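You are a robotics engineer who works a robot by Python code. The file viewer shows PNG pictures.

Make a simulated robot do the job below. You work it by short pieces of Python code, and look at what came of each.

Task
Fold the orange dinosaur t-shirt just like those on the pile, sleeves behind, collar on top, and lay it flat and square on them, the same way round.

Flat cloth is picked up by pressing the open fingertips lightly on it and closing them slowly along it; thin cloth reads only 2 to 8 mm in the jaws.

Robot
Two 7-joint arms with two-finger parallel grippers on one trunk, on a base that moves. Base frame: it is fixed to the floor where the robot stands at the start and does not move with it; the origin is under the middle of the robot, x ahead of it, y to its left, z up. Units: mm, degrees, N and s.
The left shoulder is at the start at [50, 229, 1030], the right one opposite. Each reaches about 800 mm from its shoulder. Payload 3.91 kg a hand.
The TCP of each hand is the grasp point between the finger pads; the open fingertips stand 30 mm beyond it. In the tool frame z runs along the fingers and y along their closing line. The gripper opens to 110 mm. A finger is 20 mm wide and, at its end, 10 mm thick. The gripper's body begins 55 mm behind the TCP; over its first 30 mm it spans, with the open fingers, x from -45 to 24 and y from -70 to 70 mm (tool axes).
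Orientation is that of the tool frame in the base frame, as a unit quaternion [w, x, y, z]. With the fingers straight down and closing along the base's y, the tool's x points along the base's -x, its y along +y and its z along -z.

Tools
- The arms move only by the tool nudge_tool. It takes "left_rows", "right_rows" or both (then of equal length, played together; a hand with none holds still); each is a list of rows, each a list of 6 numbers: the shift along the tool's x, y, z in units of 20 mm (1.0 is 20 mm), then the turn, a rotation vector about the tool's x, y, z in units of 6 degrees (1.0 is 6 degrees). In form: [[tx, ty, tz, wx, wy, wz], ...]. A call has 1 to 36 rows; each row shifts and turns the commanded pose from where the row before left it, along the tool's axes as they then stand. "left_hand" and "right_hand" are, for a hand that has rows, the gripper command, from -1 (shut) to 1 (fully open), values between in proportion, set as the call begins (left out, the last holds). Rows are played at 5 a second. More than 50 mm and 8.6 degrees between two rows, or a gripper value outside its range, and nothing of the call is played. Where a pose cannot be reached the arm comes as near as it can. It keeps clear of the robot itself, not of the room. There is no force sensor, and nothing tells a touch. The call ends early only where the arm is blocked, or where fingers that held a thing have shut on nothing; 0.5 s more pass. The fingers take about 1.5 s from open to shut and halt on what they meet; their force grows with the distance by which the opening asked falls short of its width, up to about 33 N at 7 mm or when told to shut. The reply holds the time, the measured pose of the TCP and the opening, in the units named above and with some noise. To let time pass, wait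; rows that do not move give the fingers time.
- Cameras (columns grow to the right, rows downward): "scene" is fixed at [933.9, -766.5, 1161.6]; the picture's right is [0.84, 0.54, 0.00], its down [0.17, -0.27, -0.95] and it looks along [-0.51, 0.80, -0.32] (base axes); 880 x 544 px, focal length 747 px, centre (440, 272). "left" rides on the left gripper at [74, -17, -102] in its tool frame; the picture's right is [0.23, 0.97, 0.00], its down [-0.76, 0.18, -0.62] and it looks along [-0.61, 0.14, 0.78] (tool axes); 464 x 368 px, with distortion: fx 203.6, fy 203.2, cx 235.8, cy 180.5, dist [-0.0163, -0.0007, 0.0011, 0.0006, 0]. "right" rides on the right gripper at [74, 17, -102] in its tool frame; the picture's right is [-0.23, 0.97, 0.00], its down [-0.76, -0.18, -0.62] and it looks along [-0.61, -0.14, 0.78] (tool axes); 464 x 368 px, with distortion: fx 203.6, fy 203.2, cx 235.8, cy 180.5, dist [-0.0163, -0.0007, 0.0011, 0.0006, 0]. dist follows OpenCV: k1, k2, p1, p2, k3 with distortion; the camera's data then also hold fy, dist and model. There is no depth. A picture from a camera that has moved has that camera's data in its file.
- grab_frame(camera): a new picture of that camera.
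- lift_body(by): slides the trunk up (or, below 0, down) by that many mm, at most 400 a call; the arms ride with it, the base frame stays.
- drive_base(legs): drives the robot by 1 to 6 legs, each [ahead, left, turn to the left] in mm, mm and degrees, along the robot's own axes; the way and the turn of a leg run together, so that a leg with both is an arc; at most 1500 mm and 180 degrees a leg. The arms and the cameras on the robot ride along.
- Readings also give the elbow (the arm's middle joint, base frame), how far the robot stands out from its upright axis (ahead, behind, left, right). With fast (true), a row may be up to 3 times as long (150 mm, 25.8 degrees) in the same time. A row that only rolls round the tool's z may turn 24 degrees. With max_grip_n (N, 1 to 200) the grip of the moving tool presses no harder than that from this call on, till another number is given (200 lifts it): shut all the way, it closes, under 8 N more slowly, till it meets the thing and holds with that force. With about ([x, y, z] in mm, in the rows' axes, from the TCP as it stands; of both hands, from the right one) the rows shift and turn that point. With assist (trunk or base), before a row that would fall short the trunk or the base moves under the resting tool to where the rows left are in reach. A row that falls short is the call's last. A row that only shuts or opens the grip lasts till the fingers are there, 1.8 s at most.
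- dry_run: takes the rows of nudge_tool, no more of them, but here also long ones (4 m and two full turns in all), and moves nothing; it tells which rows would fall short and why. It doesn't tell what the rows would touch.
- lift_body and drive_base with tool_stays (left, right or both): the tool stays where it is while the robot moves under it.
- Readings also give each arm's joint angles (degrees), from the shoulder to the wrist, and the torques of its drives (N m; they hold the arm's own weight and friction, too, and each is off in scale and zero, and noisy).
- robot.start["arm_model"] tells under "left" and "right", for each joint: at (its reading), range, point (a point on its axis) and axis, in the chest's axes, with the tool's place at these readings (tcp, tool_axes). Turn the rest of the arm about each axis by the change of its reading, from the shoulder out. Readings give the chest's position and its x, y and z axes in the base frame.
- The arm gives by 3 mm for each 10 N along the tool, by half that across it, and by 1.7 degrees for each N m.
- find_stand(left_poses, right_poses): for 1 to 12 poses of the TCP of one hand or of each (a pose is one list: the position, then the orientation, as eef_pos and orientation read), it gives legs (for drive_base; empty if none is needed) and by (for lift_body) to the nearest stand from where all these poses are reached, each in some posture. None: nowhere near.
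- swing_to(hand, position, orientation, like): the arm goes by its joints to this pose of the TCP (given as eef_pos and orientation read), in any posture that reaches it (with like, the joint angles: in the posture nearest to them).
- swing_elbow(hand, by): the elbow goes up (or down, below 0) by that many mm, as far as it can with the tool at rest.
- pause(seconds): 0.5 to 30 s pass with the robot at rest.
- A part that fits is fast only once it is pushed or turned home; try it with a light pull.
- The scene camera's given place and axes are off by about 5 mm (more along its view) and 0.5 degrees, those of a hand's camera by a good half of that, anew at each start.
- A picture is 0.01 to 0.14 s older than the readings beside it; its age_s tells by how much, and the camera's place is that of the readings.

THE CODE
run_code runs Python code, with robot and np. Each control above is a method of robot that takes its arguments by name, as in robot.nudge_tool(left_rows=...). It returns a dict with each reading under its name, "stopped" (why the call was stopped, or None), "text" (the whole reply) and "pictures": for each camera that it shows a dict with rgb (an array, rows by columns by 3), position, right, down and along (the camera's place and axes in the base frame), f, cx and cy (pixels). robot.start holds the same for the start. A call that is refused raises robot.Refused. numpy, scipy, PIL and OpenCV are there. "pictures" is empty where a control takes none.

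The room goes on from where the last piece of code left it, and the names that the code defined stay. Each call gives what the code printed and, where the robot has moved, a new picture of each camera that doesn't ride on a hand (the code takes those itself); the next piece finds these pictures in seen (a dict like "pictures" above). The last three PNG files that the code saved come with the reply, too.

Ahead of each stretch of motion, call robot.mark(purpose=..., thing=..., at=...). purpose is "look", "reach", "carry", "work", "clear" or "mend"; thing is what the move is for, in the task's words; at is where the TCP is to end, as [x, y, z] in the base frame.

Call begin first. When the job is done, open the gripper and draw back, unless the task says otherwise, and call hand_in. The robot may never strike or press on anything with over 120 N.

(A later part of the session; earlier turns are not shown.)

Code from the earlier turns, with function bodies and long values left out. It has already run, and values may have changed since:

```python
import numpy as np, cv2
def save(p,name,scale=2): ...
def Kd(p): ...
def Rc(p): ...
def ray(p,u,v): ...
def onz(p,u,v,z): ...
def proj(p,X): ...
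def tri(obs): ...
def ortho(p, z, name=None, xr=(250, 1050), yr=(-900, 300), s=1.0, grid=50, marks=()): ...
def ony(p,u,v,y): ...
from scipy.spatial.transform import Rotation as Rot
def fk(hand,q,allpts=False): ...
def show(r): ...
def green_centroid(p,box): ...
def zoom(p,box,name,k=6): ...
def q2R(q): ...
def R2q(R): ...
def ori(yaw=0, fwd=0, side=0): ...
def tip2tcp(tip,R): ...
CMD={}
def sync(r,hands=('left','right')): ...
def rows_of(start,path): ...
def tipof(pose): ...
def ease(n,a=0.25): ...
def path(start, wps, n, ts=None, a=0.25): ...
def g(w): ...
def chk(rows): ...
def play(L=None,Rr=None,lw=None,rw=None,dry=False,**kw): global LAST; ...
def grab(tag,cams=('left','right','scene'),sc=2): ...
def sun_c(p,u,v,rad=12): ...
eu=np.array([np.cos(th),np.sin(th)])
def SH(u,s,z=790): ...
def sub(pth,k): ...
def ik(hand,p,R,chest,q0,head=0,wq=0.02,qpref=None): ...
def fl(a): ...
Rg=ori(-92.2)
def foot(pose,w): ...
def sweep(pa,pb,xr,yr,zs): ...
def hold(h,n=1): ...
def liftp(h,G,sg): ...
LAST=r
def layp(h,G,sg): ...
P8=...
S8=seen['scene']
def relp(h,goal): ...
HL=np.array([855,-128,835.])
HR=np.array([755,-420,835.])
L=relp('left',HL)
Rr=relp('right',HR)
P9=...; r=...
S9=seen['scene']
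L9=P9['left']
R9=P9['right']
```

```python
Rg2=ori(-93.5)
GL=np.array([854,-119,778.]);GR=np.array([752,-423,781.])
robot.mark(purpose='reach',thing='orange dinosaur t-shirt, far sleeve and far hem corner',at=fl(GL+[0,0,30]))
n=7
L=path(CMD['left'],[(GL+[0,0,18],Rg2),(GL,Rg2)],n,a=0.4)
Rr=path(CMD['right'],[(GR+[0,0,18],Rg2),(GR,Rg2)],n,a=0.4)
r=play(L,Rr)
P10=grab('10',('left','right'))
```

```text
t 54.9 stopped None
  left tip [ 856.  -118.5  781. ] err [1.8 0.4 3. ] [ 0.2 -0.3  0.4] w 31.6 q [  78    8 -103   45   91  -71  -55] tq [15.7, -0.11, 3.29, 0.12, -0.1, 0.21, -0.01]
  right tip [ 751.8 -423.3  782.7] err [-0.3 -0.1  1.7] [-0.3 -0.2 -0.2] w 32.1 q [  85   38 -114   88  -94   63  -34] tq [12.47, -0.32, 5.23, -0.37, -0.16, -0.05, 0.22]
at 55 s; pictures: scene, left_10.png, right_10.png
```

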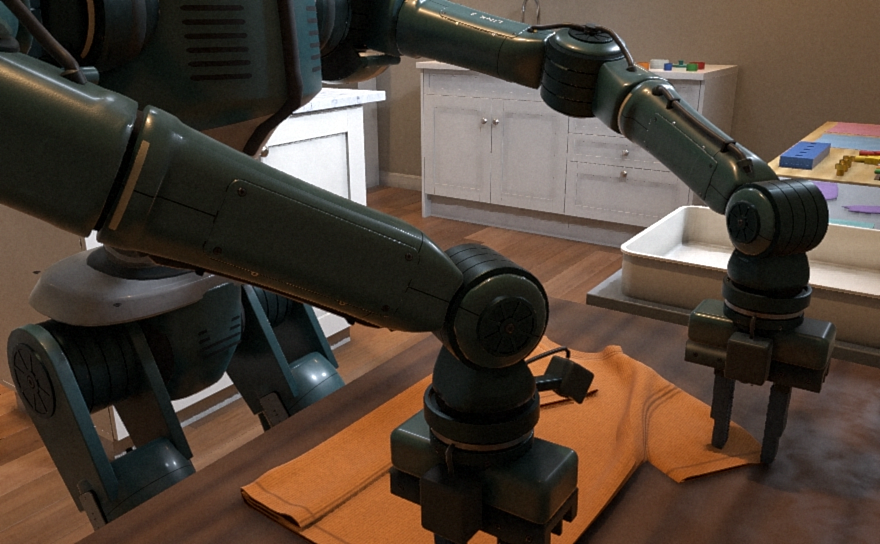

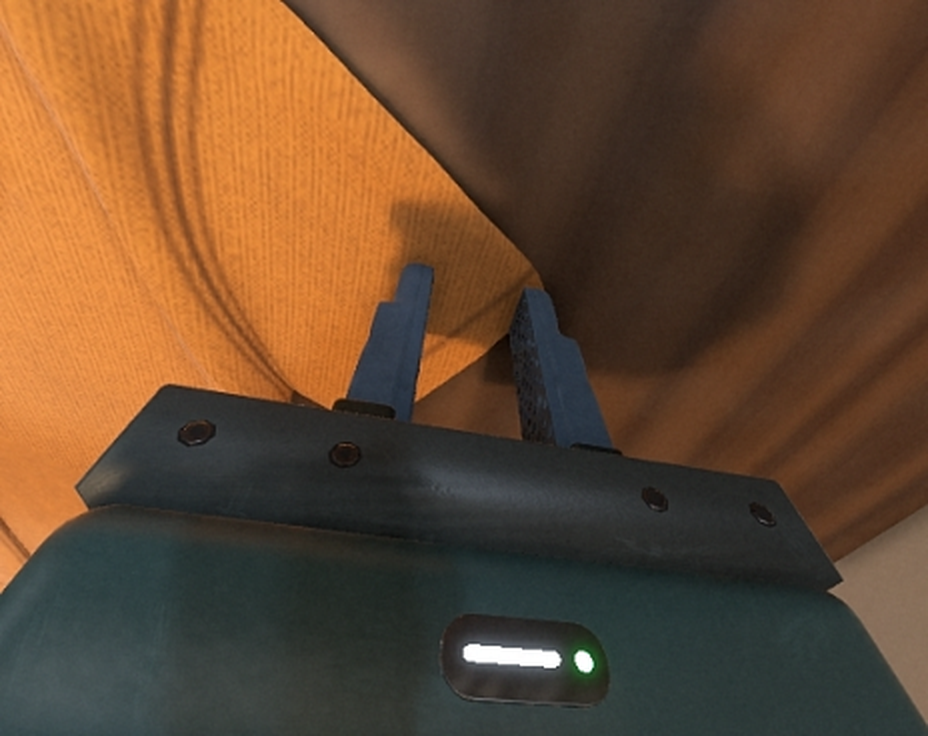

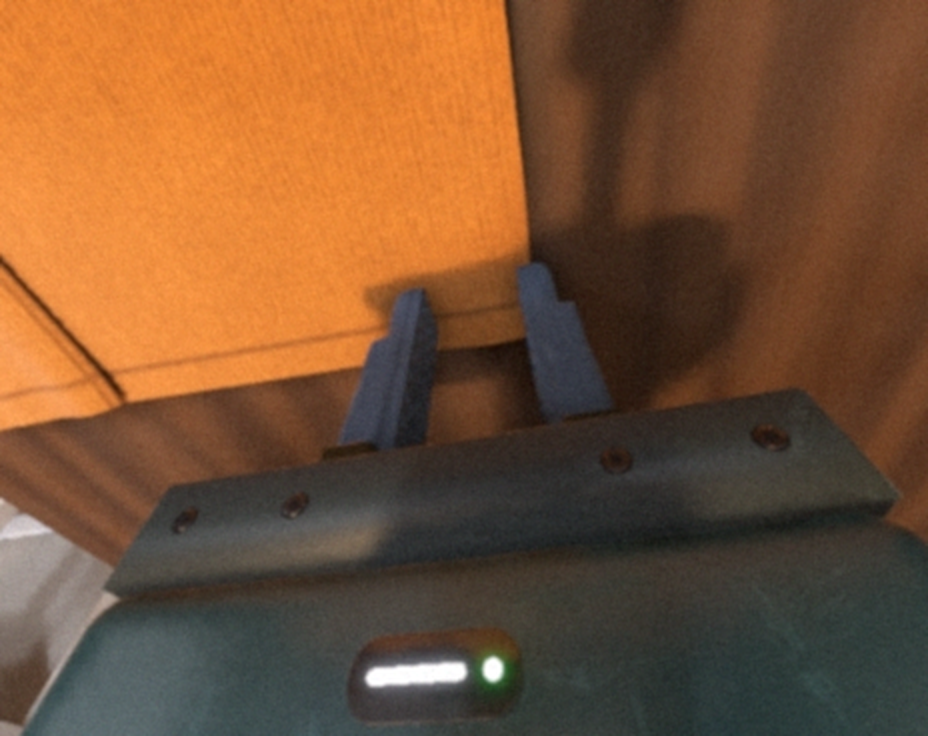

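```python
for w in [18,0]:
    r=play(hold('left',2),hold('right',2),lw=w,rw=w)
P11=grab('11',('left','right'))
```

```text
t 55.9 stopped None
  left tip [ 856.1 -119.   781. ] err [1.8 0.  3. ] [ 0.1 -0.6  0.4] w 17.2 q [  78    8 -103   46   91  -70  -55] tq [15.02, 0.48, 2.9, -0.5, -0.16, -0.12, -0.01]
  right tip [ 752.2 -423.6  782.6] err [ 0.2 -0.6  1.6] [ 0.1  0.1 -0.1] w 16.7 q [  85   38 -114   88  -93   63  -35] tq [13.07, 0.15, 5.36, -0.74, -0.19, -0.08, 0.18]
t 61.4 stopped None
  left tip [ 856.2 -118.7  781. ] err [2.  0.3 3. ] [-0.1 -0.4  0.3] w 2.0 q [  78    8 -103   45   91  -70  -55] tq [14.66, -0.02, 3.16, -0.35, -0.13, -0.02, 0.01]
  right tip [ 751.7 -423.5  782.4] err [-0.3 -0.5  1.4] [ 0.1  0.1 -0.1] w 5.1 q [  85   38 -114   88  -93   63  -35] tq [12.63, -0.03, 5.02, -0.82, -0.15, -0.02, 0.17]
at 61 s; pictures: scene, left_11.png, right_11.png
```

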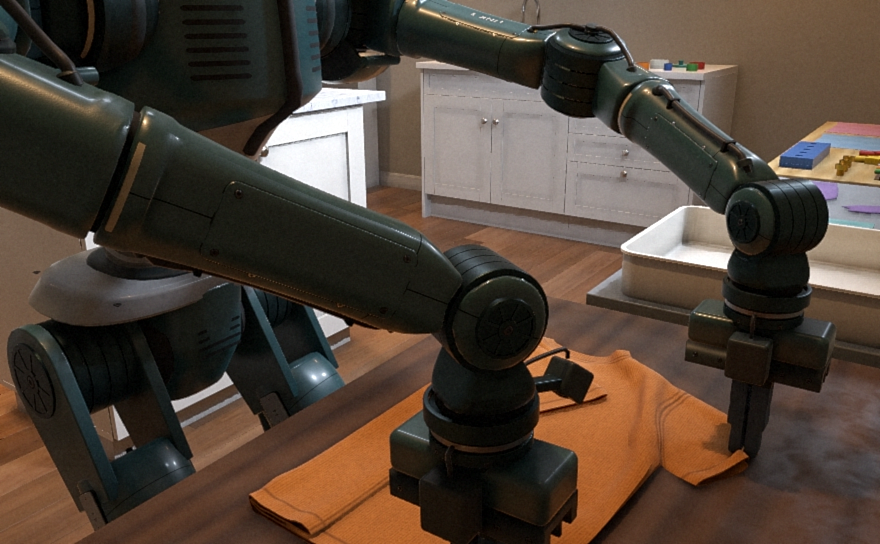

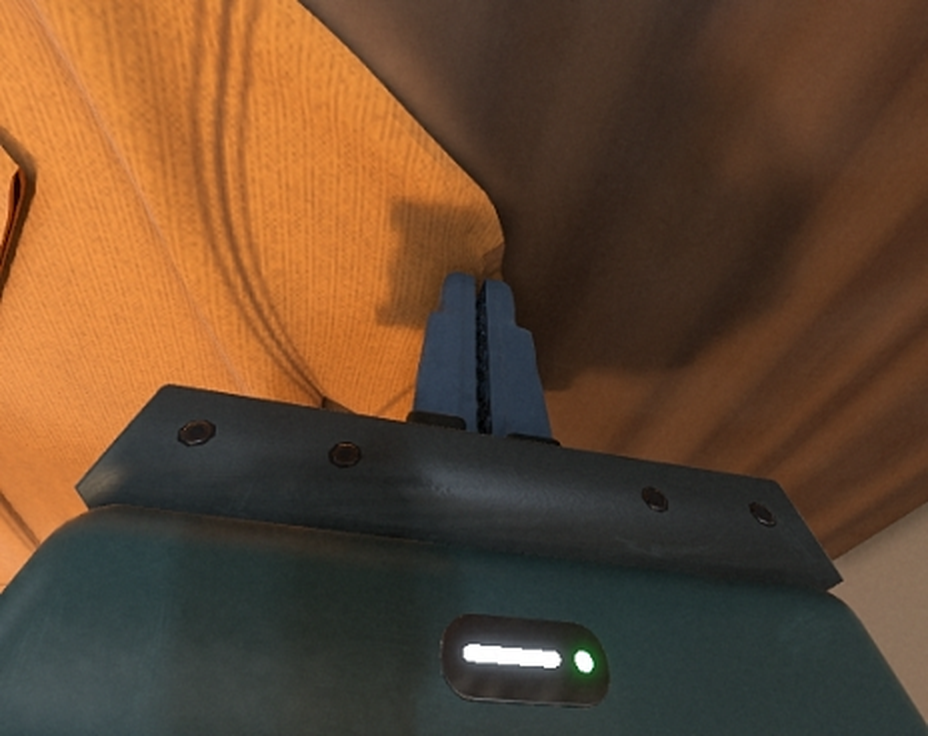

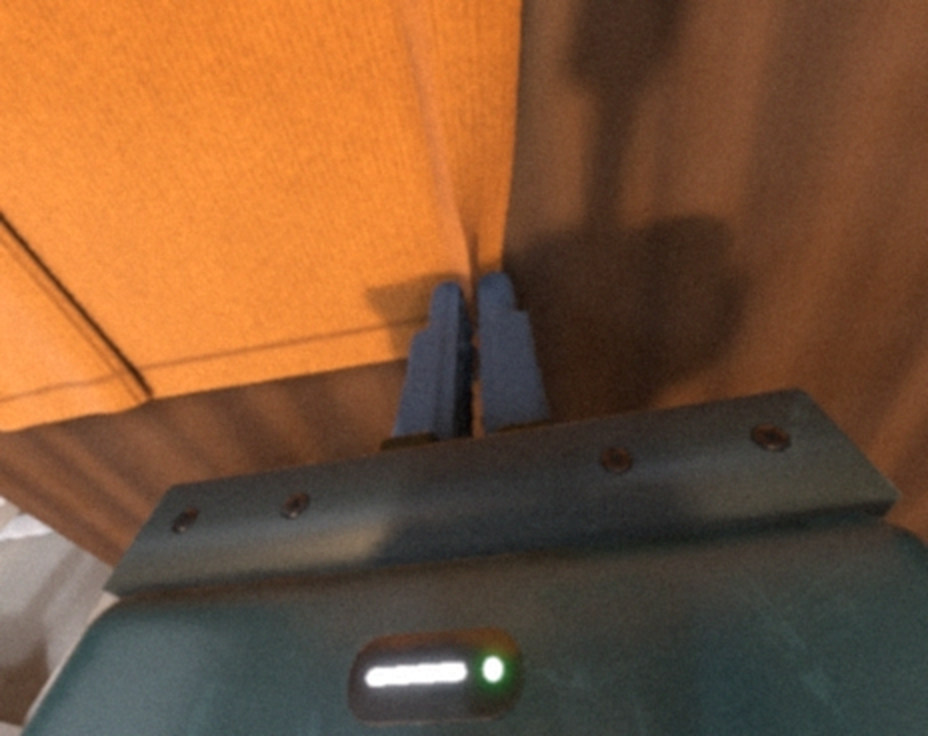

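```python
print({h:tipof(CMD[h]).round(1) for h in CMD}, LAST['time_s'])
S11=P11s=grab('11s',('scene',))['scene'];L11=P11['left'];R11=P11['right']
print('scene shift: crease corner',onz(S9,242,491,795).round(1),onz(S11,249.5,496,795).round(1))
print('scene shift: sleeve1 tip',onz(S9,597,388,792).round(1),onz(S11,607,393,792).round(1))
print('right cam flap corner',onz(R9,180/2,333/2,789).round(1),onz(P10['right'],124/2,402/2,789).round(1),onz(R11,150/2,398/2,789).round(1))
ortho(S11,786,'o_scene.png',xr=(480,960),yr=(-470,80),s=2)
ortho(L11,784,'o_left.png',xr=(640,960),yr=(-260,20),s=2.5)
ortho(R11,786,'o_right.png',xr=(480,860),yr=(-500,-300),s=2.5)
```

```text
{'left': array([ 854., -119.,  778.]), 'right': array([ 752., -423.,  781.])} 61.4
scene shift: crease corner [ 515.8 -411.5  795. ] [ 526.  -413.1  795. ]
scene shift: sleeve1 tip [693.1 -77.4 792. ] [706.1 -82.4 792. ]
right cam flap corner [ 590.3 -424.5  789. ] [ 592.  -425.1  789. ] [ 604.4 -427.3  789. ]
at 61 s; pictures: o_scene.png, o_left.png, o_right.png
```

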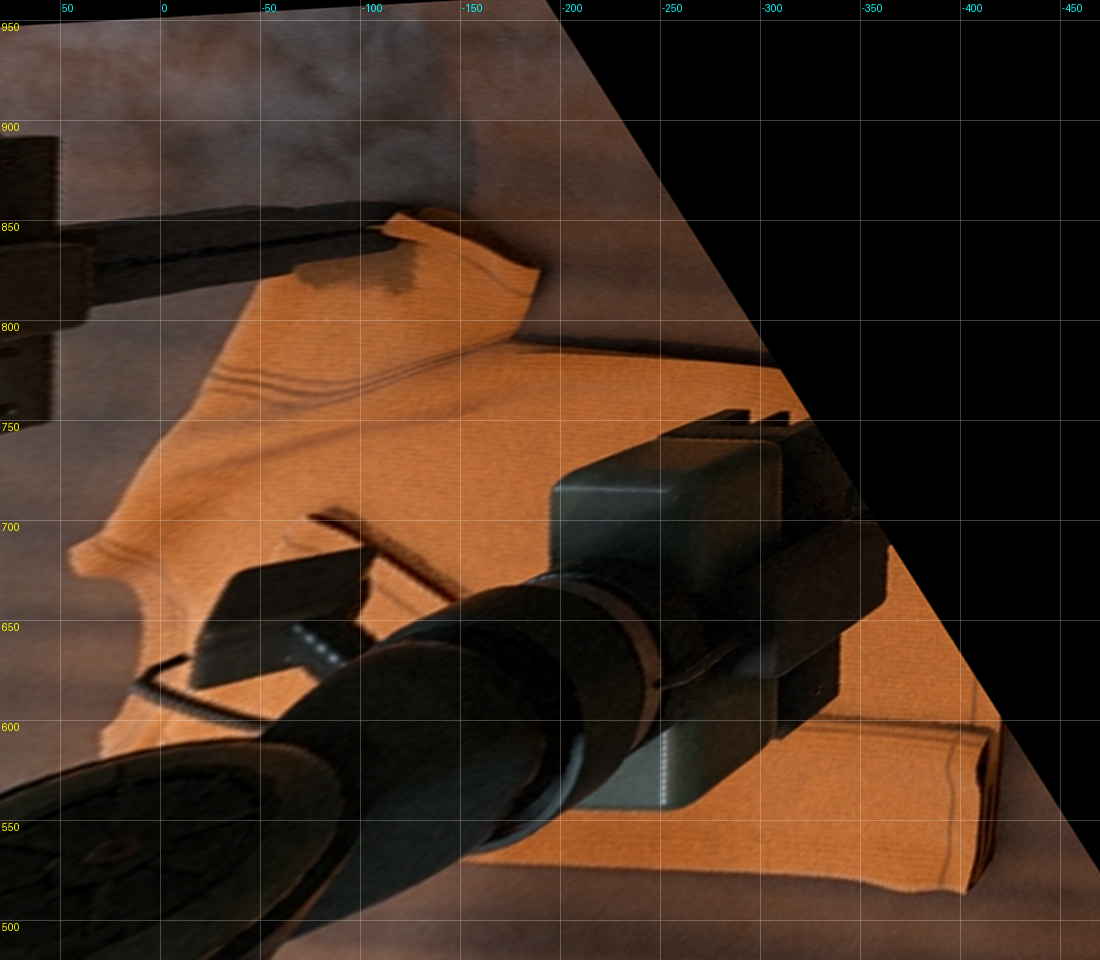

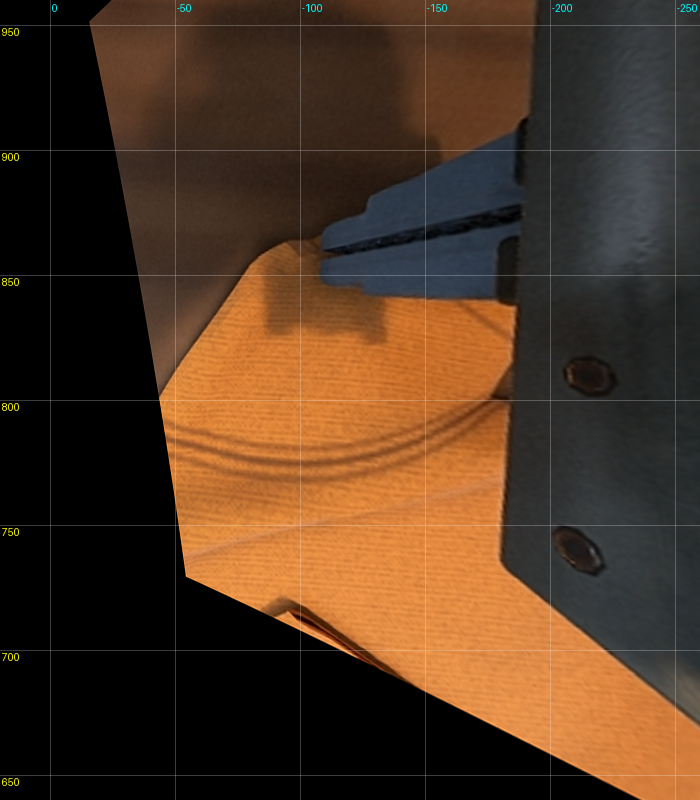

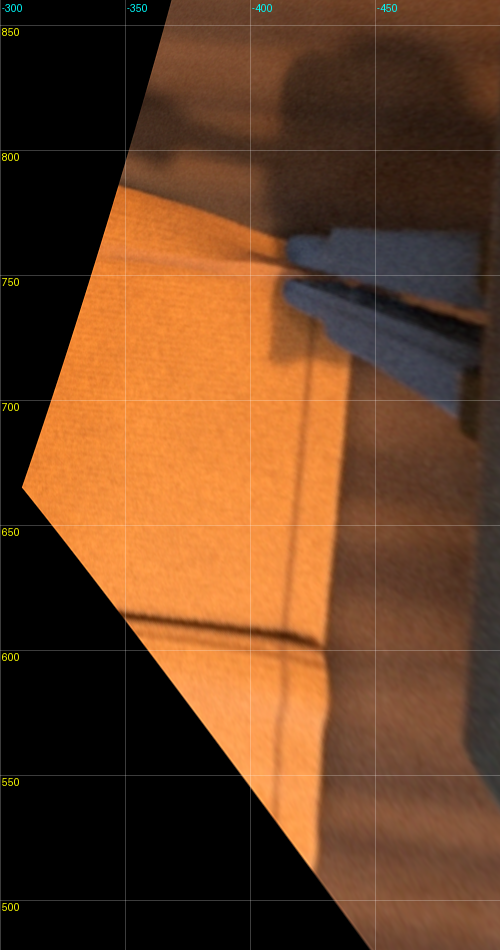

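```python
a2=np.radians(-3.7);e2=np.array([np.cos(a2),np.sin(a2),0])
def arc(h,p0,R_,zend,hk,endshort):
    c=np.array(p0,float)-R_*e2;w=[]
    for ang in [18,45,70,90,115,140,162]:
        t=np.radians(ang);f=ang/180
        w.append((c+e2*(R_*np.cos(t)*(1-0.03*np.sin(t))+endshort*f)+[0,0,hk*np.sin(t)+(zend-p0[2])*f],ori(-93.5,18*f)))
    w.append((c+e2*(-R_+endshort)+[0,0,zend-p0[2]],ori(-93.5,18)))
    return path(CMD[h],w,22,ts=np.array([18,45,70,90,115,140,162,180.]),a=0.25)
L=arc('left',[855,-119,781],121,801,98,3);Rr=arc('right',[752,-423,783],39,798,30,2)
print(tipof(L[-1]),tipof(Rr[-1]))
r=play(L,Rr,dry=True)
if 'every row is in reach' in r['text']:
    robot.mark(purpose='work',thing='orange dinosaur t-shirt: fold the second side and sleeve onto its back',at=fl(L[-1][0]))
    r=play(L,Rr)
    P12=grab('12',('left','right'))
```

```text
[ 616.49816723 -103.57677833  801.        ] [ 676.15841301 -418.09554457  798.        ]
[(np.float64(22.5), np.float64(1.1)), (np.float64(7.7), np.float64(1.1))]
every row is in reach
t 66.2 stopped None
  left tip [ 617.2 -104.1  800.2] err [ 0.8 -0.6 -0.8] [0.1 0.1 0.1] w 1.9 q [  84   33 -120  128   46  -72   14] tq [11.43, 0.61, 4.84, 1.99, -0.22, -0.16, -0.05]
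  right tip [ 676.5 -418.1  798.7] err [0.4 0.1 0.8] [-0.1  0.2 -0.1] w 4.8 q [  86   50 -120  121 -130   61   -1] tq [9.64, -0.75, 4.9, 0.35, -0.43, -0.08, 0.21]
at 67 s; pictures: scene, left_12.png, right_12.png
```

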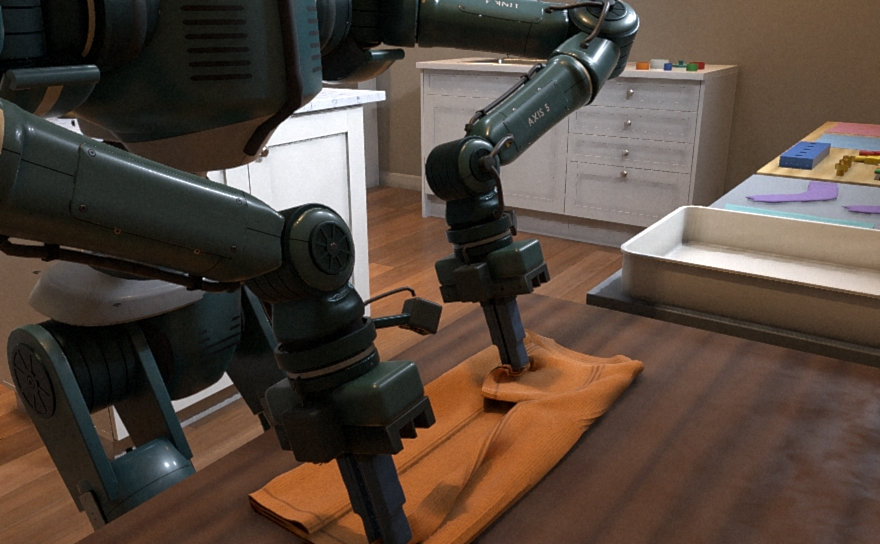

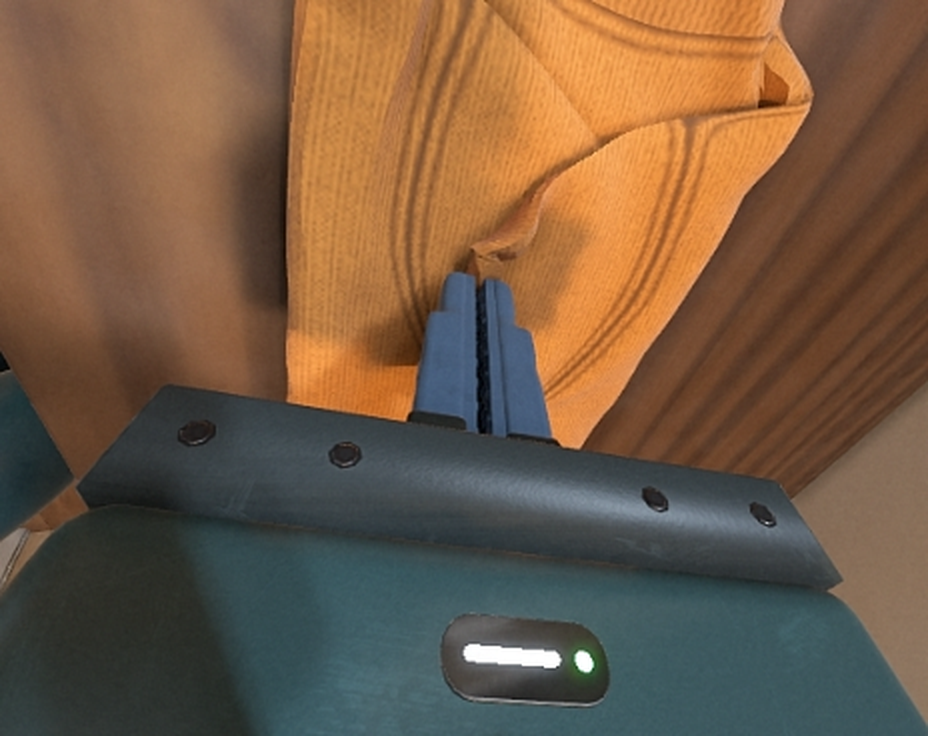

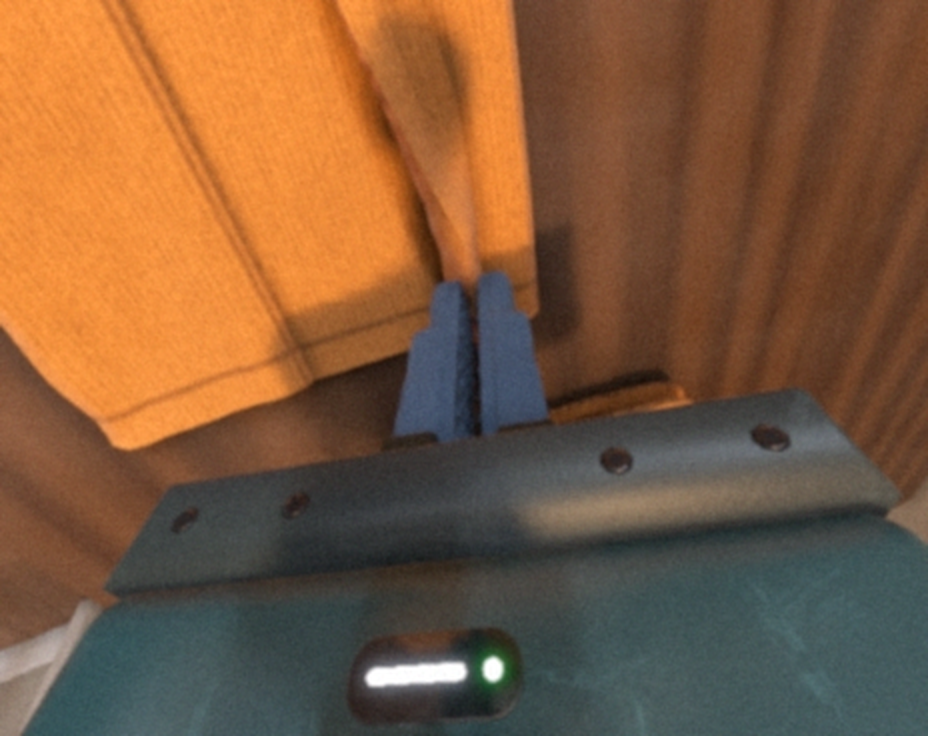

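```python
S12=seen['scene'];L12=P12['left'];R12=P12['right']
ortho(S12,794,'o_scene.png',xr=(480,820),yr=(-470,80),s=2.4)
ortho(L12,789,'o_left.png',xr=(500,800),yr=(-260,40),s=3)
ortho(R12,789,'o_right.png',xr=(480,800),yr=(-500,-280),s=3)
```

```text
at 67 s; pictures: o_scene.png, o_left.png, o_right.png
```

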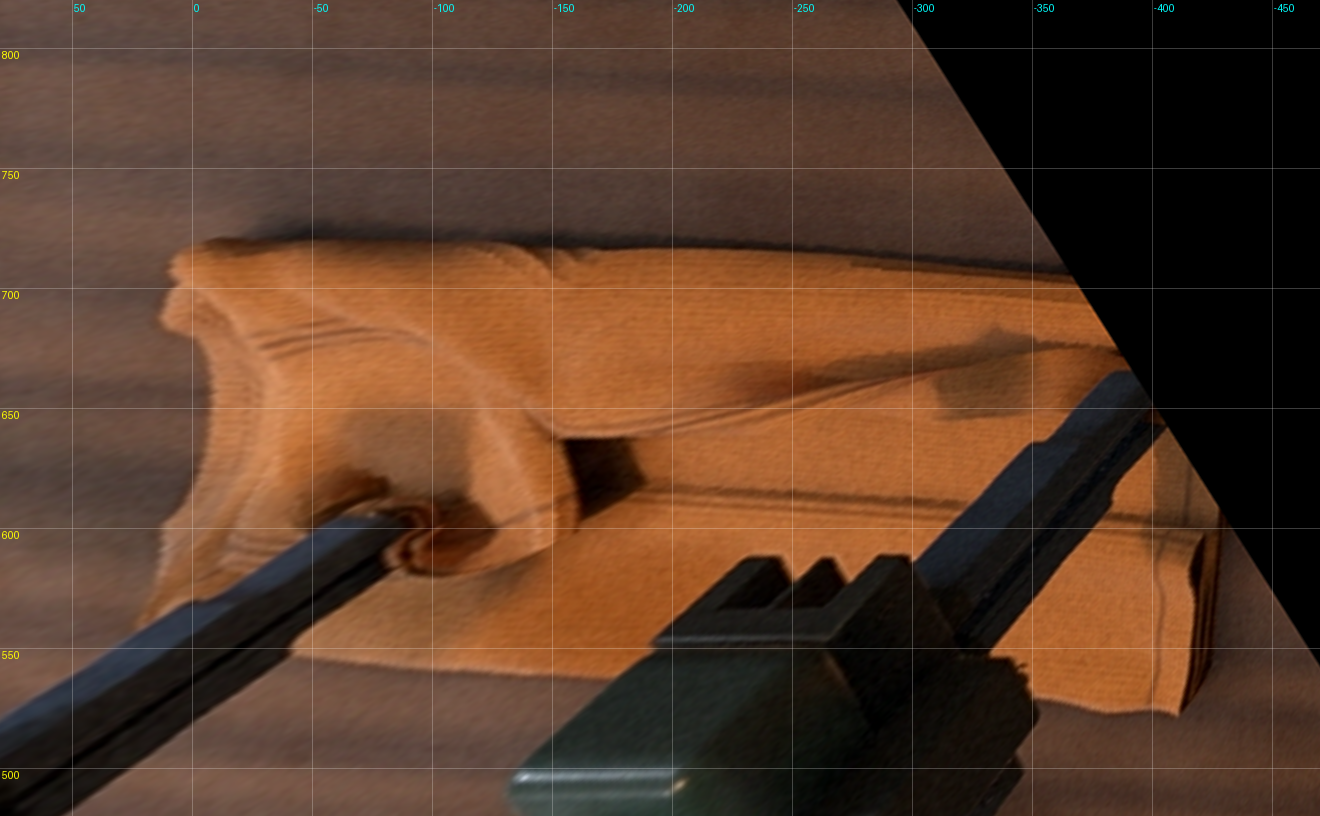

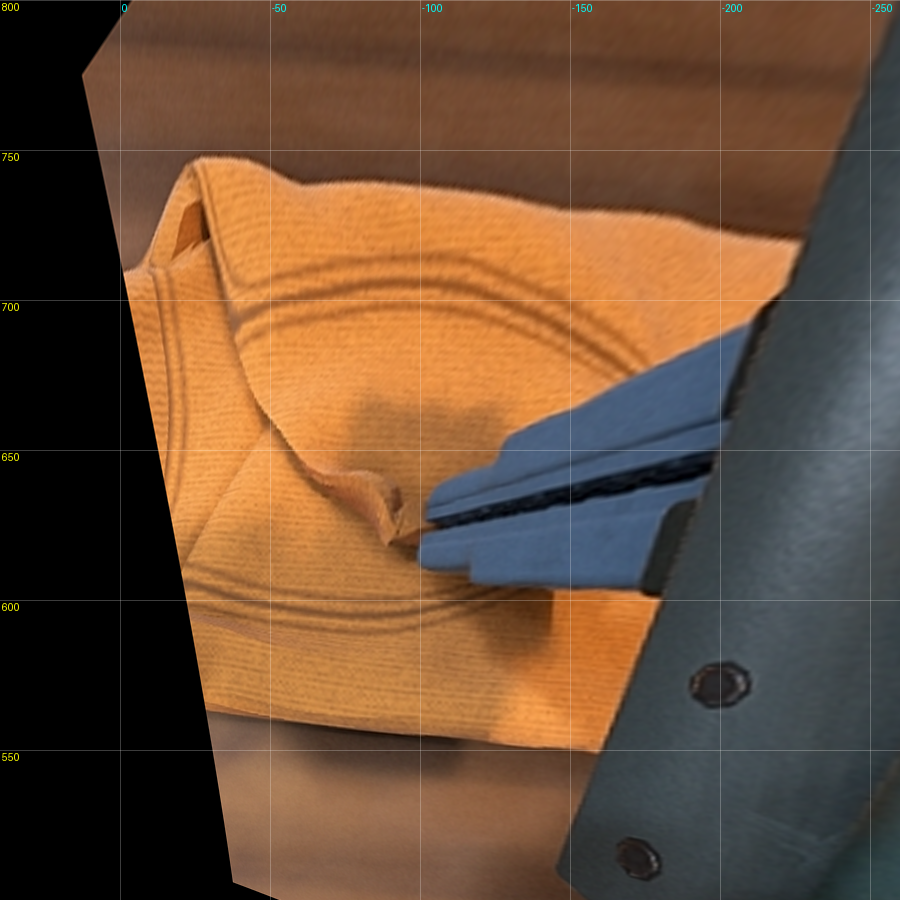

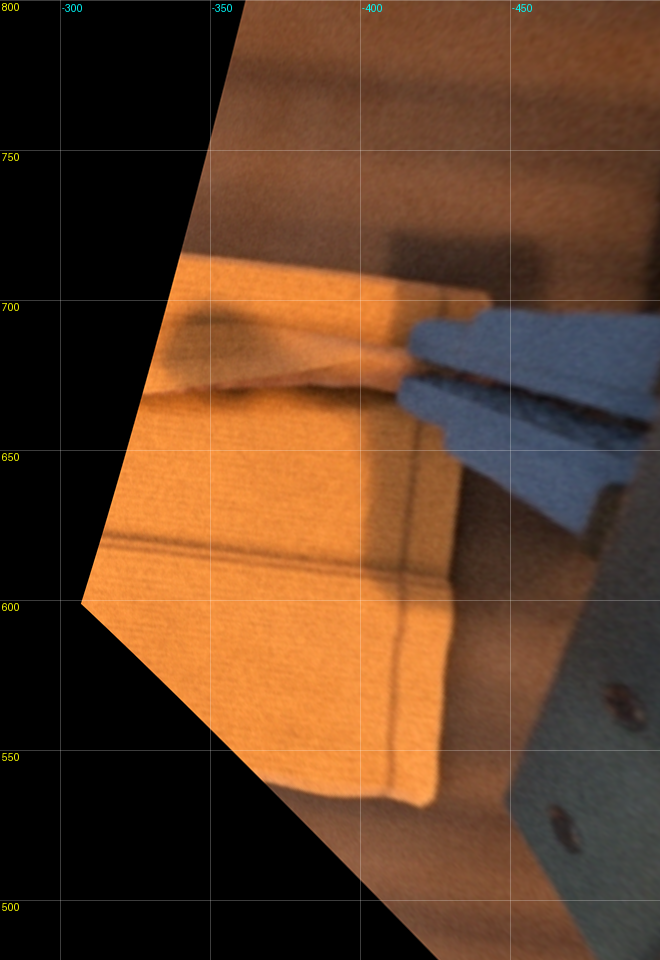

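```python
def ori2(yaw,side=0,fwd=0,frame=-4):
    # side/fwd lean in the shirt's frame (turned by 'frame' about z)
    return Rot.from_euler('z',frame,degrees=True).as_matrix()@ori(yaw,fwd,side)
def segd(a,b,c,d):
    t=np.linspace(0,1,25)[:,None];A=a+(b-a)*t;B=c+(d-c)*t
    return np.linalg.norm(A[:,None]-B[None],axis=2).min()
def evalseq(stages,qL,qR):
    for nm,ch,tl,Rl,tr,Rr_ in stages:
        ch=np.array(ch,float)
        qL,eL,elL=ik('left',tip2tcp(tl,Rl),Rl,ch,qL);qR,eR,elR=ik('right',tip2tcp(tr,Rr_),Rr_,ch,qR)
        wl=np.array(tl)-220*Rl[:,2];wr=np.array(tr)-220*Rr_[:,2]
        d=min(segd(elL,wl,wr,np.array(tr)-85*Rr_[:,2]),segd(elR,wr,wl,np.array(tl)-85*Rl[:,2]),segd(elL,wl,elR,wr))
        print(nm,'L',qL.round().astype(int),round(eL,1),elL.round(),'| R',qR.round().astype(int),round(eR,1),elR.round(),'gap',round(d))
    return qL,qR
c0=[268,-213,1170]
st=[('pre',c0,[580,-250,880],ori2(-45),[680,-420,860],ori2(-135)),
('hem',c0,[553,-405,783],ori2(0),[686,-420,783],ori2(-180)),
('mid',c0,[567,-215,960],ori2(0),[700,-225,960],ori2(-180)),
('top',c0,[580,-30,800],ori2(0,-15),[713,-40,800],ori2(-180,-15)),
('pinch',c0,[580,-25,788],ori2(0),[715,-35,788],ori2(-180)),
('lift',c0,[570,-210,1050],ori2(0),[705,-220,1050],ori2(-180))]
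qL,qR=evalseq(st,LAST['left_joint angles'],LAST['right_joint angles'])
for by in [-560,-640,-720]:
  for tilt in [30,45,60]:
    c1=[268,by,1170];print(by,tilt)
    evalseq([('over',c1,[610,-490,1030],ori2(0,5),[745,-500,1030],ori2(-180,5)),('end',c1,[597,-655,840],ori2(0,tilt),[732,-665,840],ori2(-180,tilt))],qL,qR)
```

```text
pre L [ 83   9 -97 111  81 -85  53] 0.0 [ 625.   46. 1131.] | R [  92   50 -109  112  -96   73   22] 0.0 [ 533. -666. 1169.] gap 197
hem L [  68  -20 -102   74   71  -81   95] 0.0 [ 579. -110. 1058.] | R [  81   46 -109  105 -104   67   66] 0.0 [ 542. -653. 1126.] gap 123
mid L [ 85  15 -84 120  88 -96 100] 0.0 [ 621.   79. 1147.] | R [ 97  17 -96  96 -84  85  82] 0.0 [ 619. -514. 1202.] gap 131
top L [ 66  64 -98 127  71 -61  61] 0.0 [ 459.  285. 1104.] | R [  69  -22  -90   47 -115   88   74] 37.7 [ 579. -307. 1068.] gap 126
pinch L [  68   53 -101  126   62  -76   74] 0.0 [ 502.  253. 1091.] | R [  68  -22  -90   43 -111   79   71] 6.6 [ 577. -307. 1064.] gap 125
lift L [ 99  16 -79 117 104 -98  99] 0.0 [ 616.   83. 1223.] | R [ 90  13 -72  91 -90 108  82] 0.0 [ 624. -494. 1175.] gap 132
-560 30
over L [  98   26  -82  118  101 -102   88] 0.0 [ 602. -211. 1211.] | R [ 89   3 -73  74 -94 101  75] 0.0 [ 629. -785. 1170.] gap 128
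end L [  69  -22  -96   68   70 -114   87] 0.7 [ 579. -466. 1068.] | R [ 56  44 -70  98 -95  65  49] 0.0 [ 517. -992. 1046.] gap 105
-560 45
over L [  98   26  -82  118  101 -102   88] 0.0 [ 602. -211. 1211.] | R [ 89   3 -73  74 -94 101  75] 0.0 [ 629. -785. 1170.] gap 128
end L [  72  -22 -102   68   75 -114   89] 39.2 [ 583. -465. 1078.] | R [ 44  47 -59  95 -84  58  34] 0.0 [  483. -1003.  1016.] gap 90
-560 60
over L [  98   26  -82  118  101 -102   88] 0.0 [ 602. -211. 1211.] | R [ 89   3 -73  74 -94 101  75] 0.0 [ 629. -785. 1170.] gap 128
end L [  74  -22 -107   69   78 -114   89] 77.8 [ 585. -465. 1085.] | R [ 28  41 -39  89 -76  63  17] 0.0 [ 447. -982.  964.] gap 67
-640 30
over L [  97   42  -81  125  101 -103   80] 0.0 [ 558. -217. 1201.] | R [ 92 -12 -75  56 -95  98  72] 0.0 [ 616. -783. 1184.] gap 126
end L [  79   -8 -106   88   82 -106   95] 0.0 [ 616. -475. 1108.] | R [  59   33  -73   95 -101   65   59] 0.0 [  552. -1021.  1035.] gap 117
-640 45
over L [  97   42  -81  125  101 -103   80] 0.0 [ 558. -217. 1201.] | R [ 92 -12 -75  56 -95  98  72] 0.0 [ 616. -783. 1184.] gap 126
end L [  78  -19 -113   74   86 -114   92] 0.0 [ 597. -530. 1105.] | R [ 48  37 -64  95 -92  56  45] 0.0 [  516. -1040.  1003.] gap 106
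-640 60
over L [  97   42  -81  125  101 -103   80] 0.0 [ 558. -217. 1201.] | R [ 92 -12 -75  56 -95  98  72] 0.0 [ 616. -783. 1184.] gap 126
end L [  80  -22 -119   71   91 -114   92] 31.9 [ 593. -543. 1112.] | R [ 33  34 -47  91 -84  56  26] 0.0 [  473. -1028.   953.] gap 86
-720 30
over L [  96   59  -79  128  100 -105   67] 0.0 [ 495. -237. 1192.] | R [100 -22 -90  44 -79  84  71] 21.4 [ 593. -814. 1221.] gap 125
end L [  77    7 -104  103   77 -108   96] 0.0 [ 619. -473. 1096.] | R [ 76  21 -96  89 -93  50  69] 0.0 [  605. -1043.  1095.] gap 128
-720 45
over L [  96   59  -79  128  100 -105   67] 0.0 [ 495. -237. 1192.] | R [100 -22 -90  44 -79  84  71] 21.4 [ 593. -814. 1221.] gap 125
end L [  79   -4 -112   92   83 -114   97] 0.0 [ 619. -532. 1106.] | R [ 66  28 -89  91 -87  39  55] 0.0 [  577. -1077.  1056.] gap 123
-720 60
over L [  96   59  -79  128  100 -105   67] 0.0 [ 495. -237. 1192.] | R [100 -22 -90  44 -79  84  71] 21.4 [ 593. -814. 1221.] gap 125
end L [  84  -18 -127   80   95 -114   95] 0.0 [ 605. -602. 1125.] | R [ 50  30 -74  88 -76  37  32] 0.0 [  535. -1088.   997.] gap 113
at 67 s; pictures: none, as the robot has not moved
```

```python
def rel2(h):
    t=tipof(CMD[h])
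    return path(CMD[h],[(t-8*e2+[0,0,2],ori(-93.5,18)),(t-26*e2+[0,0,6],ori(-93.5,17)),(t-38*e2+[0,0,40],ori(-93.5,12))],9,ts=np.array([.3,.68,1]),a=0.1)
RN=ori2(0,frame=-5);RF=ori2(-180,frame=-5)
HL=np.array([553,-404,832.]);HR=np.array([688,-420,832.])
a=rel2('left');L=a+path(a[-1],[([570,-170,885],ori(-75,8)),([558,-330,875],ori(-25,2)),(HL,RN)],16,a=0.25)
a=rel2('right');Rr=a+path(a[-1],[([665,-418,862],ori(-125,5)),([688,-420,855],ori(-175,0)),(HR,RF)],16,ts=np.array([.3,.72,1]),a=0.25)
r=play(L,Rr,dry=True)
if 'every row is in reach' in r['text']:
    robot.mark(purpose='reach',thing='orange dinosaur t-shirt: let go of the side, on to the two hem corners',at=fl(L[-1][0]))
    r=play(L,Rr,lw=32,rw=32)
    P13=grab('13',('left','right'))
```

```text
[(np.float64(28.0), np.float64(8.4)), (np.float64(16.2), np.float64(9.8))]
every row is in reach
Traceback (most recent call last):
  File "code33", line 12, in <module>
    r=play(L,Rr,lw=32,rw=32)
  File "code8", line 47, in play
    r=robot.nudge_tool(**a,**kw);LAST=r
Refused: row 14 steps farther than a row can; nothing moved
at 67 s; pictures: scene
```

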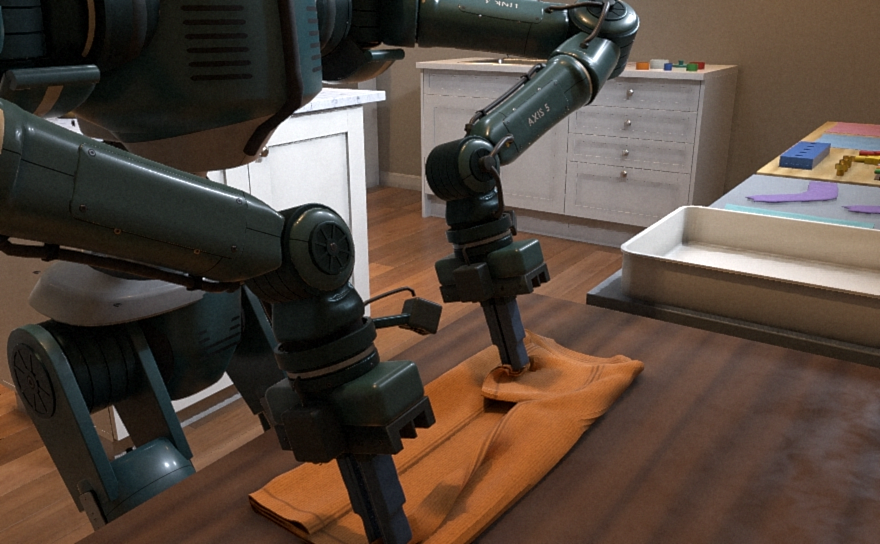

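```python
a=rel2('left');L=a+path(a[-1],[([570,-170,885],ori(-72,8)),([558,-330,875],ori(-27,2)),(HL,RN)],17,a=0.25)
a=rel2('right');Rr=a+path(a[-1],[([665,-418,862],ori(-124,7)),([688,-420,855],ori(-165,1)),(HR,RF)],17,ts=np.array([.32,.75,1]),a=0.25)
r=play(L,Rr,dry=True)
if 'every row is in reach' in r['text']:
    robot.mark(purpose='reach',thing='orange dinosaur t-shirt: let go of the side, on to the two hem corners',at=fl(L[-1][0]))
    r=play(L,Rr,lw=32,rw=32)
    P13=grab('13',('left','right'))
```

```text
[(np.float64(26.4), np.float64(7.2)), (np.float64(16.2), np.float64(7.5))]
every row is in reach
t 72.2 stopped None
  left tip [ 555.8 -405.   829.8] err [ 2.8 -1.1 -2.2] [ 0.2 -0.   0.3] w 32.0 q [ 73 -20 -98  78  75 -85  96] tq [11.08, -2.7, 6.19, 1.53, 0.0, -0.06, 0.0]
  right tip [ 688.4 -420.5  832.4] err [ 0.4 -0.5  0.4] [ 0.  0. -0.] w 31.8 q [  88   48 -109  108  -98   71   67] tq [11.29, 0.08, 5.54, -0.36, -0.08, -0.01, 0.17]
at 72 s; pictures: scene, left_13.png, right_13.png
```

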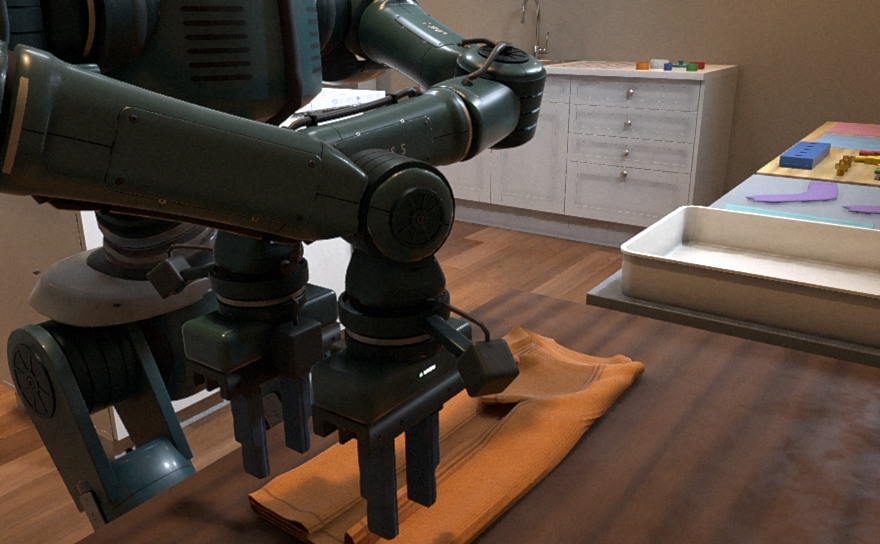

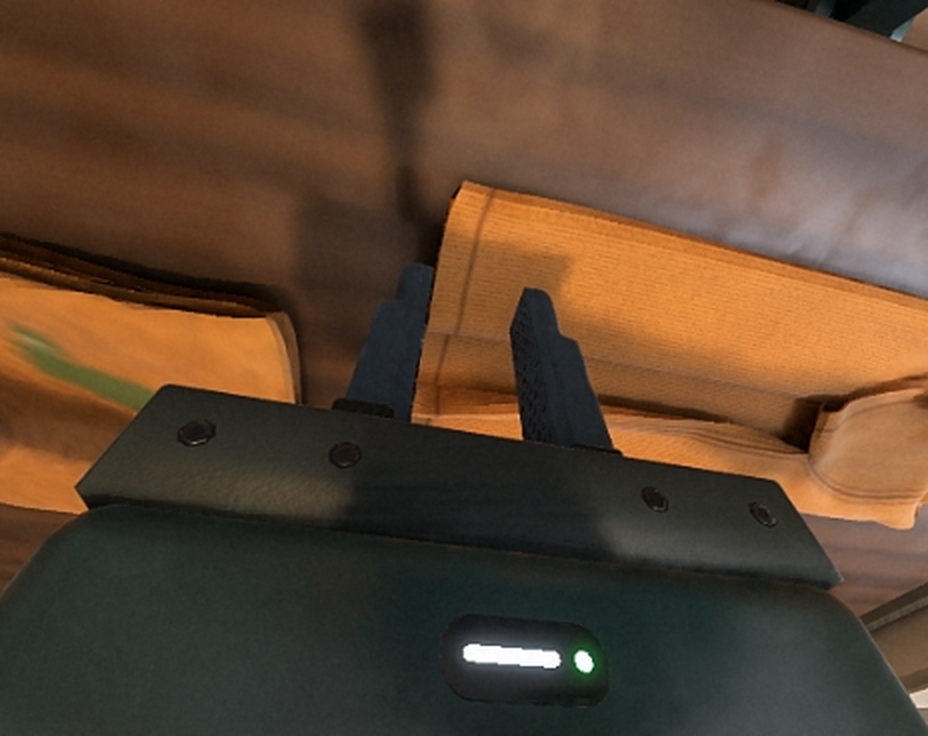

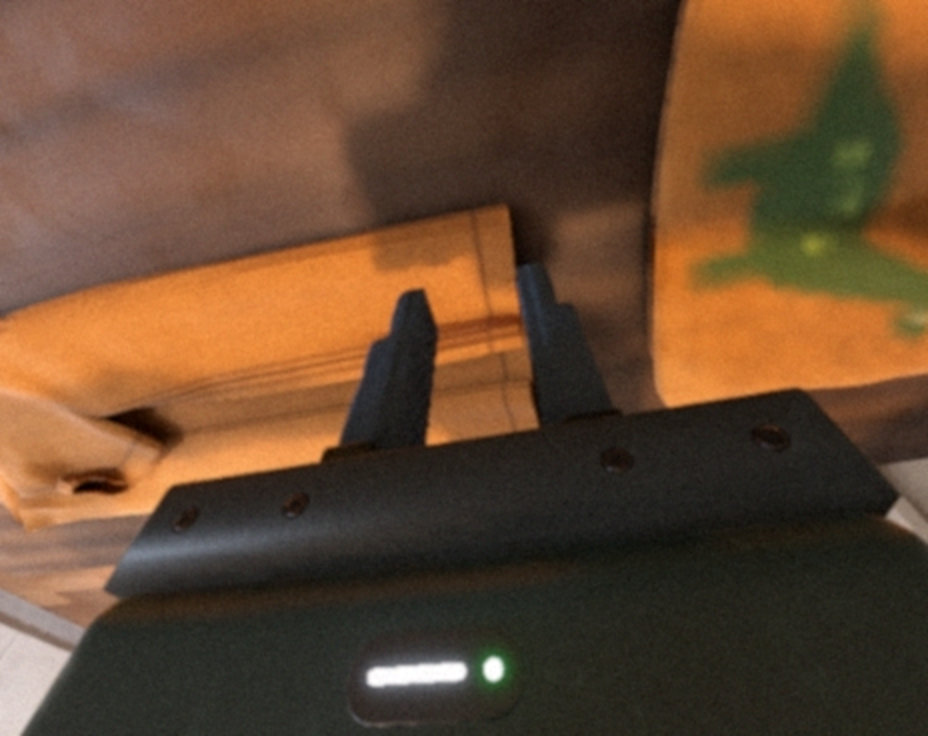

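```python
S13=seen['scene'];L13=P13['left'];R13=P13['right']
zoom(S13,(230,310,670,544),'z.png',3)
ortho(L13,788,'o_left.png',xr=(480,800),yr=(-720,60),s=2,marks=foot((np.array(LAST['left_eef_pos']),CMD['left'][1]),32))
ortho(R13,790,'o_right.png',xr=(480,800),yr=(-720,60),s=2,marks=foot(CMD['right'],32))
```

```text
at 72 s; pictures: z.png, o_left.png, o_right.png
```

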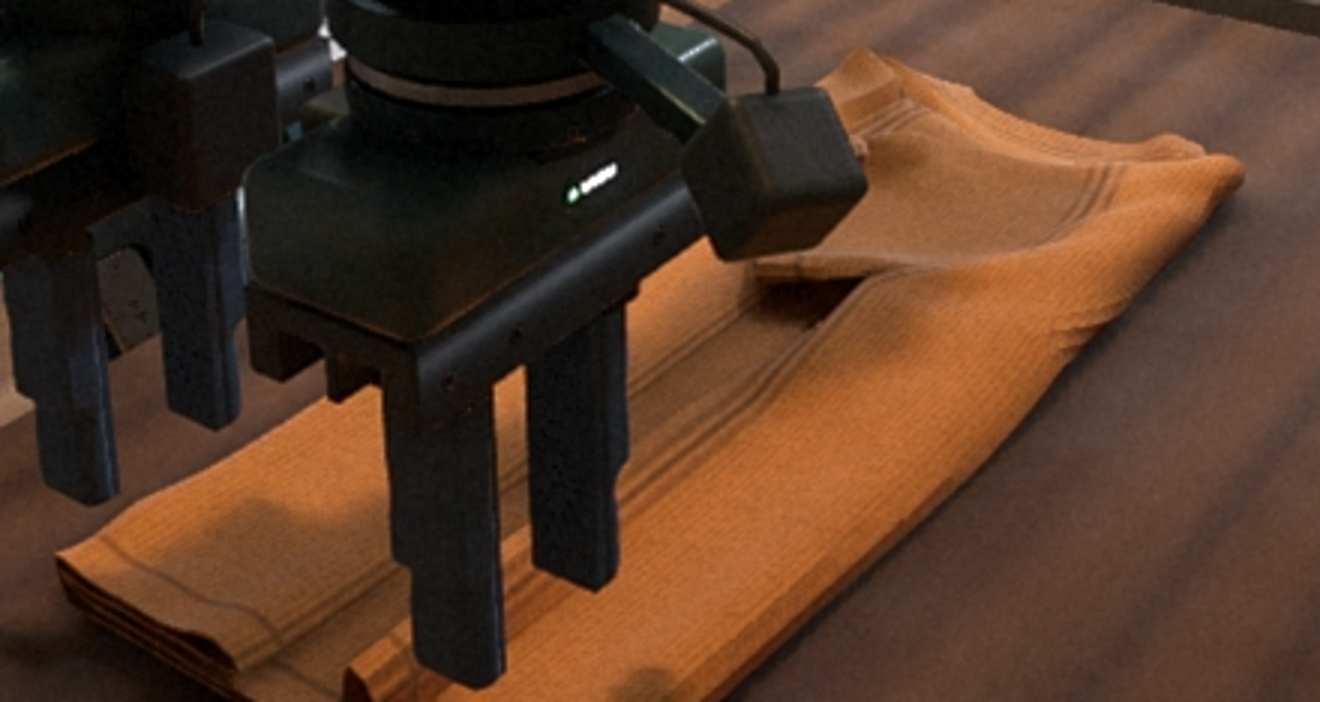

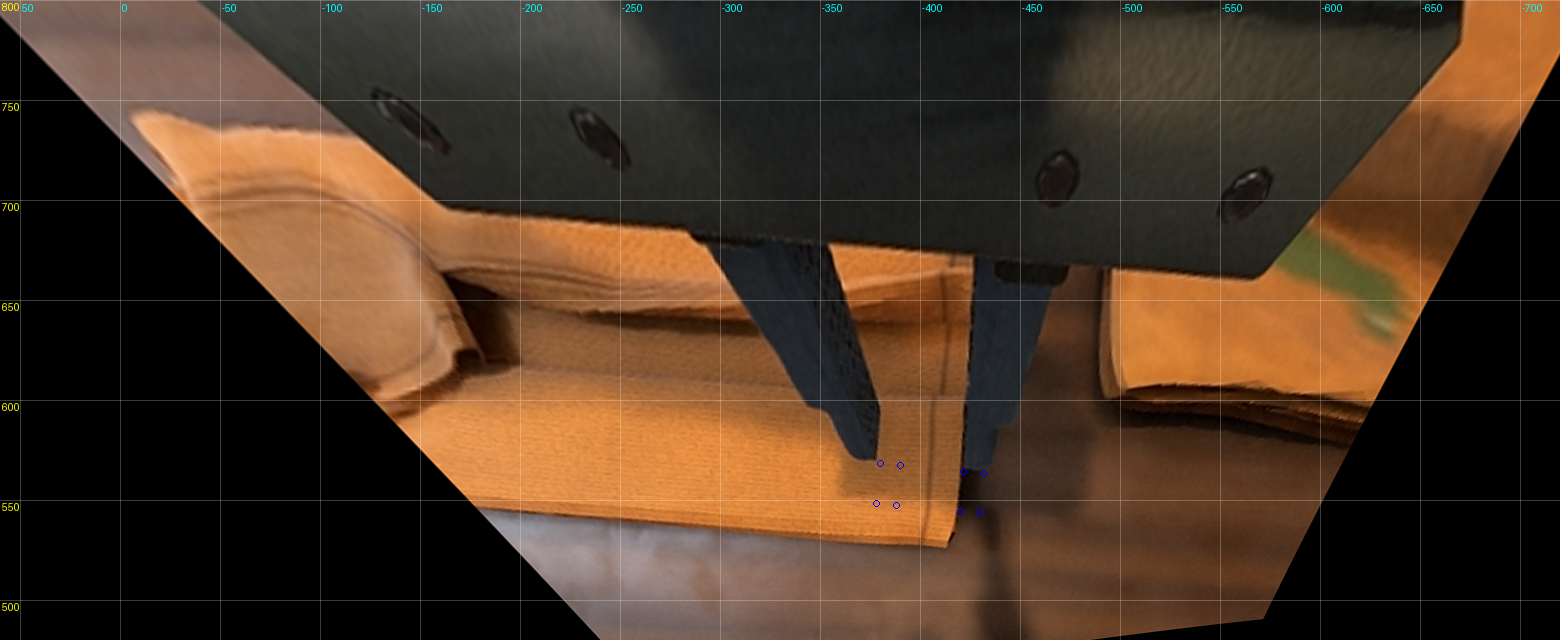

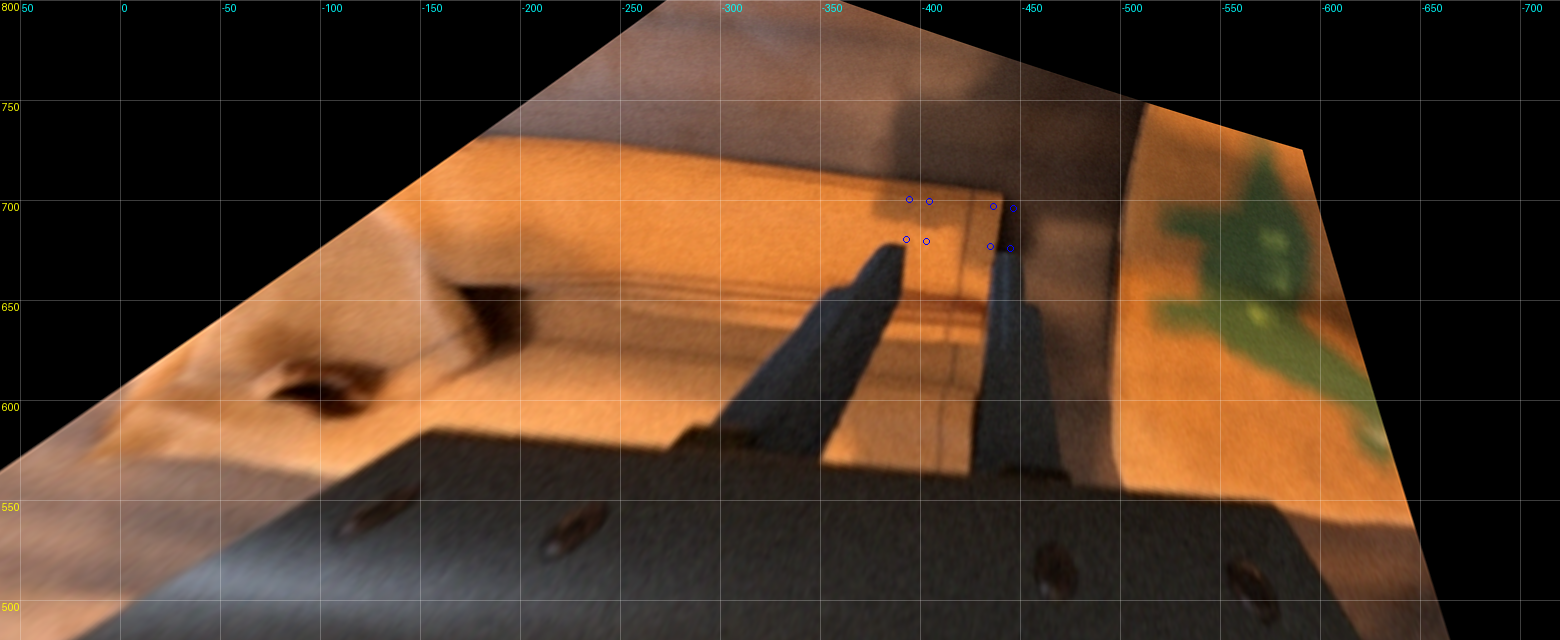

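```python
GL=np.array([547,-400,782.]);GR=np.array([688,-419.5,782.])
robot.mark(purpose='reach',thing='orange dinosaur t-shirt, the two hem corners',at=fl(GL+[0,0,30]))
n=7
L=path(CMD['left'],[(GL+[0,0,18],RN),(GL,RN)],n,a=0.4)
Rr=path(CMD['right'],[(GR+[0,0,18],RF),(GR,RF)],n,a=0.4)
r=play(L,Rr)
P14=grab('14',('left','right'))
```

```text
t 73.9 stopped None
  left tip [ 549.8 -401.7  785.3] err [ 2.7 -1.6  3.3] [-0.1 -0.2  0.2] w 31.6 q [  68  -20 -103   76   71  -80   95] tq [8.03, -2.31, 2.87, 1.12, -0.1, 0.44, 0.01]
  right tip [ 688.2 -420.1  783.9] err [ 0.1 -0.4  1.9] [-0.3 -0.1 -0.2] w 31.8 q [  82   45 -111  104 -103   66   67] tq [10.51, -0.39, 4.85, 0.04, -0.12, -0.08, 0.18]
at 74 s; pictures: scene, left_14.png, right_14.png
```

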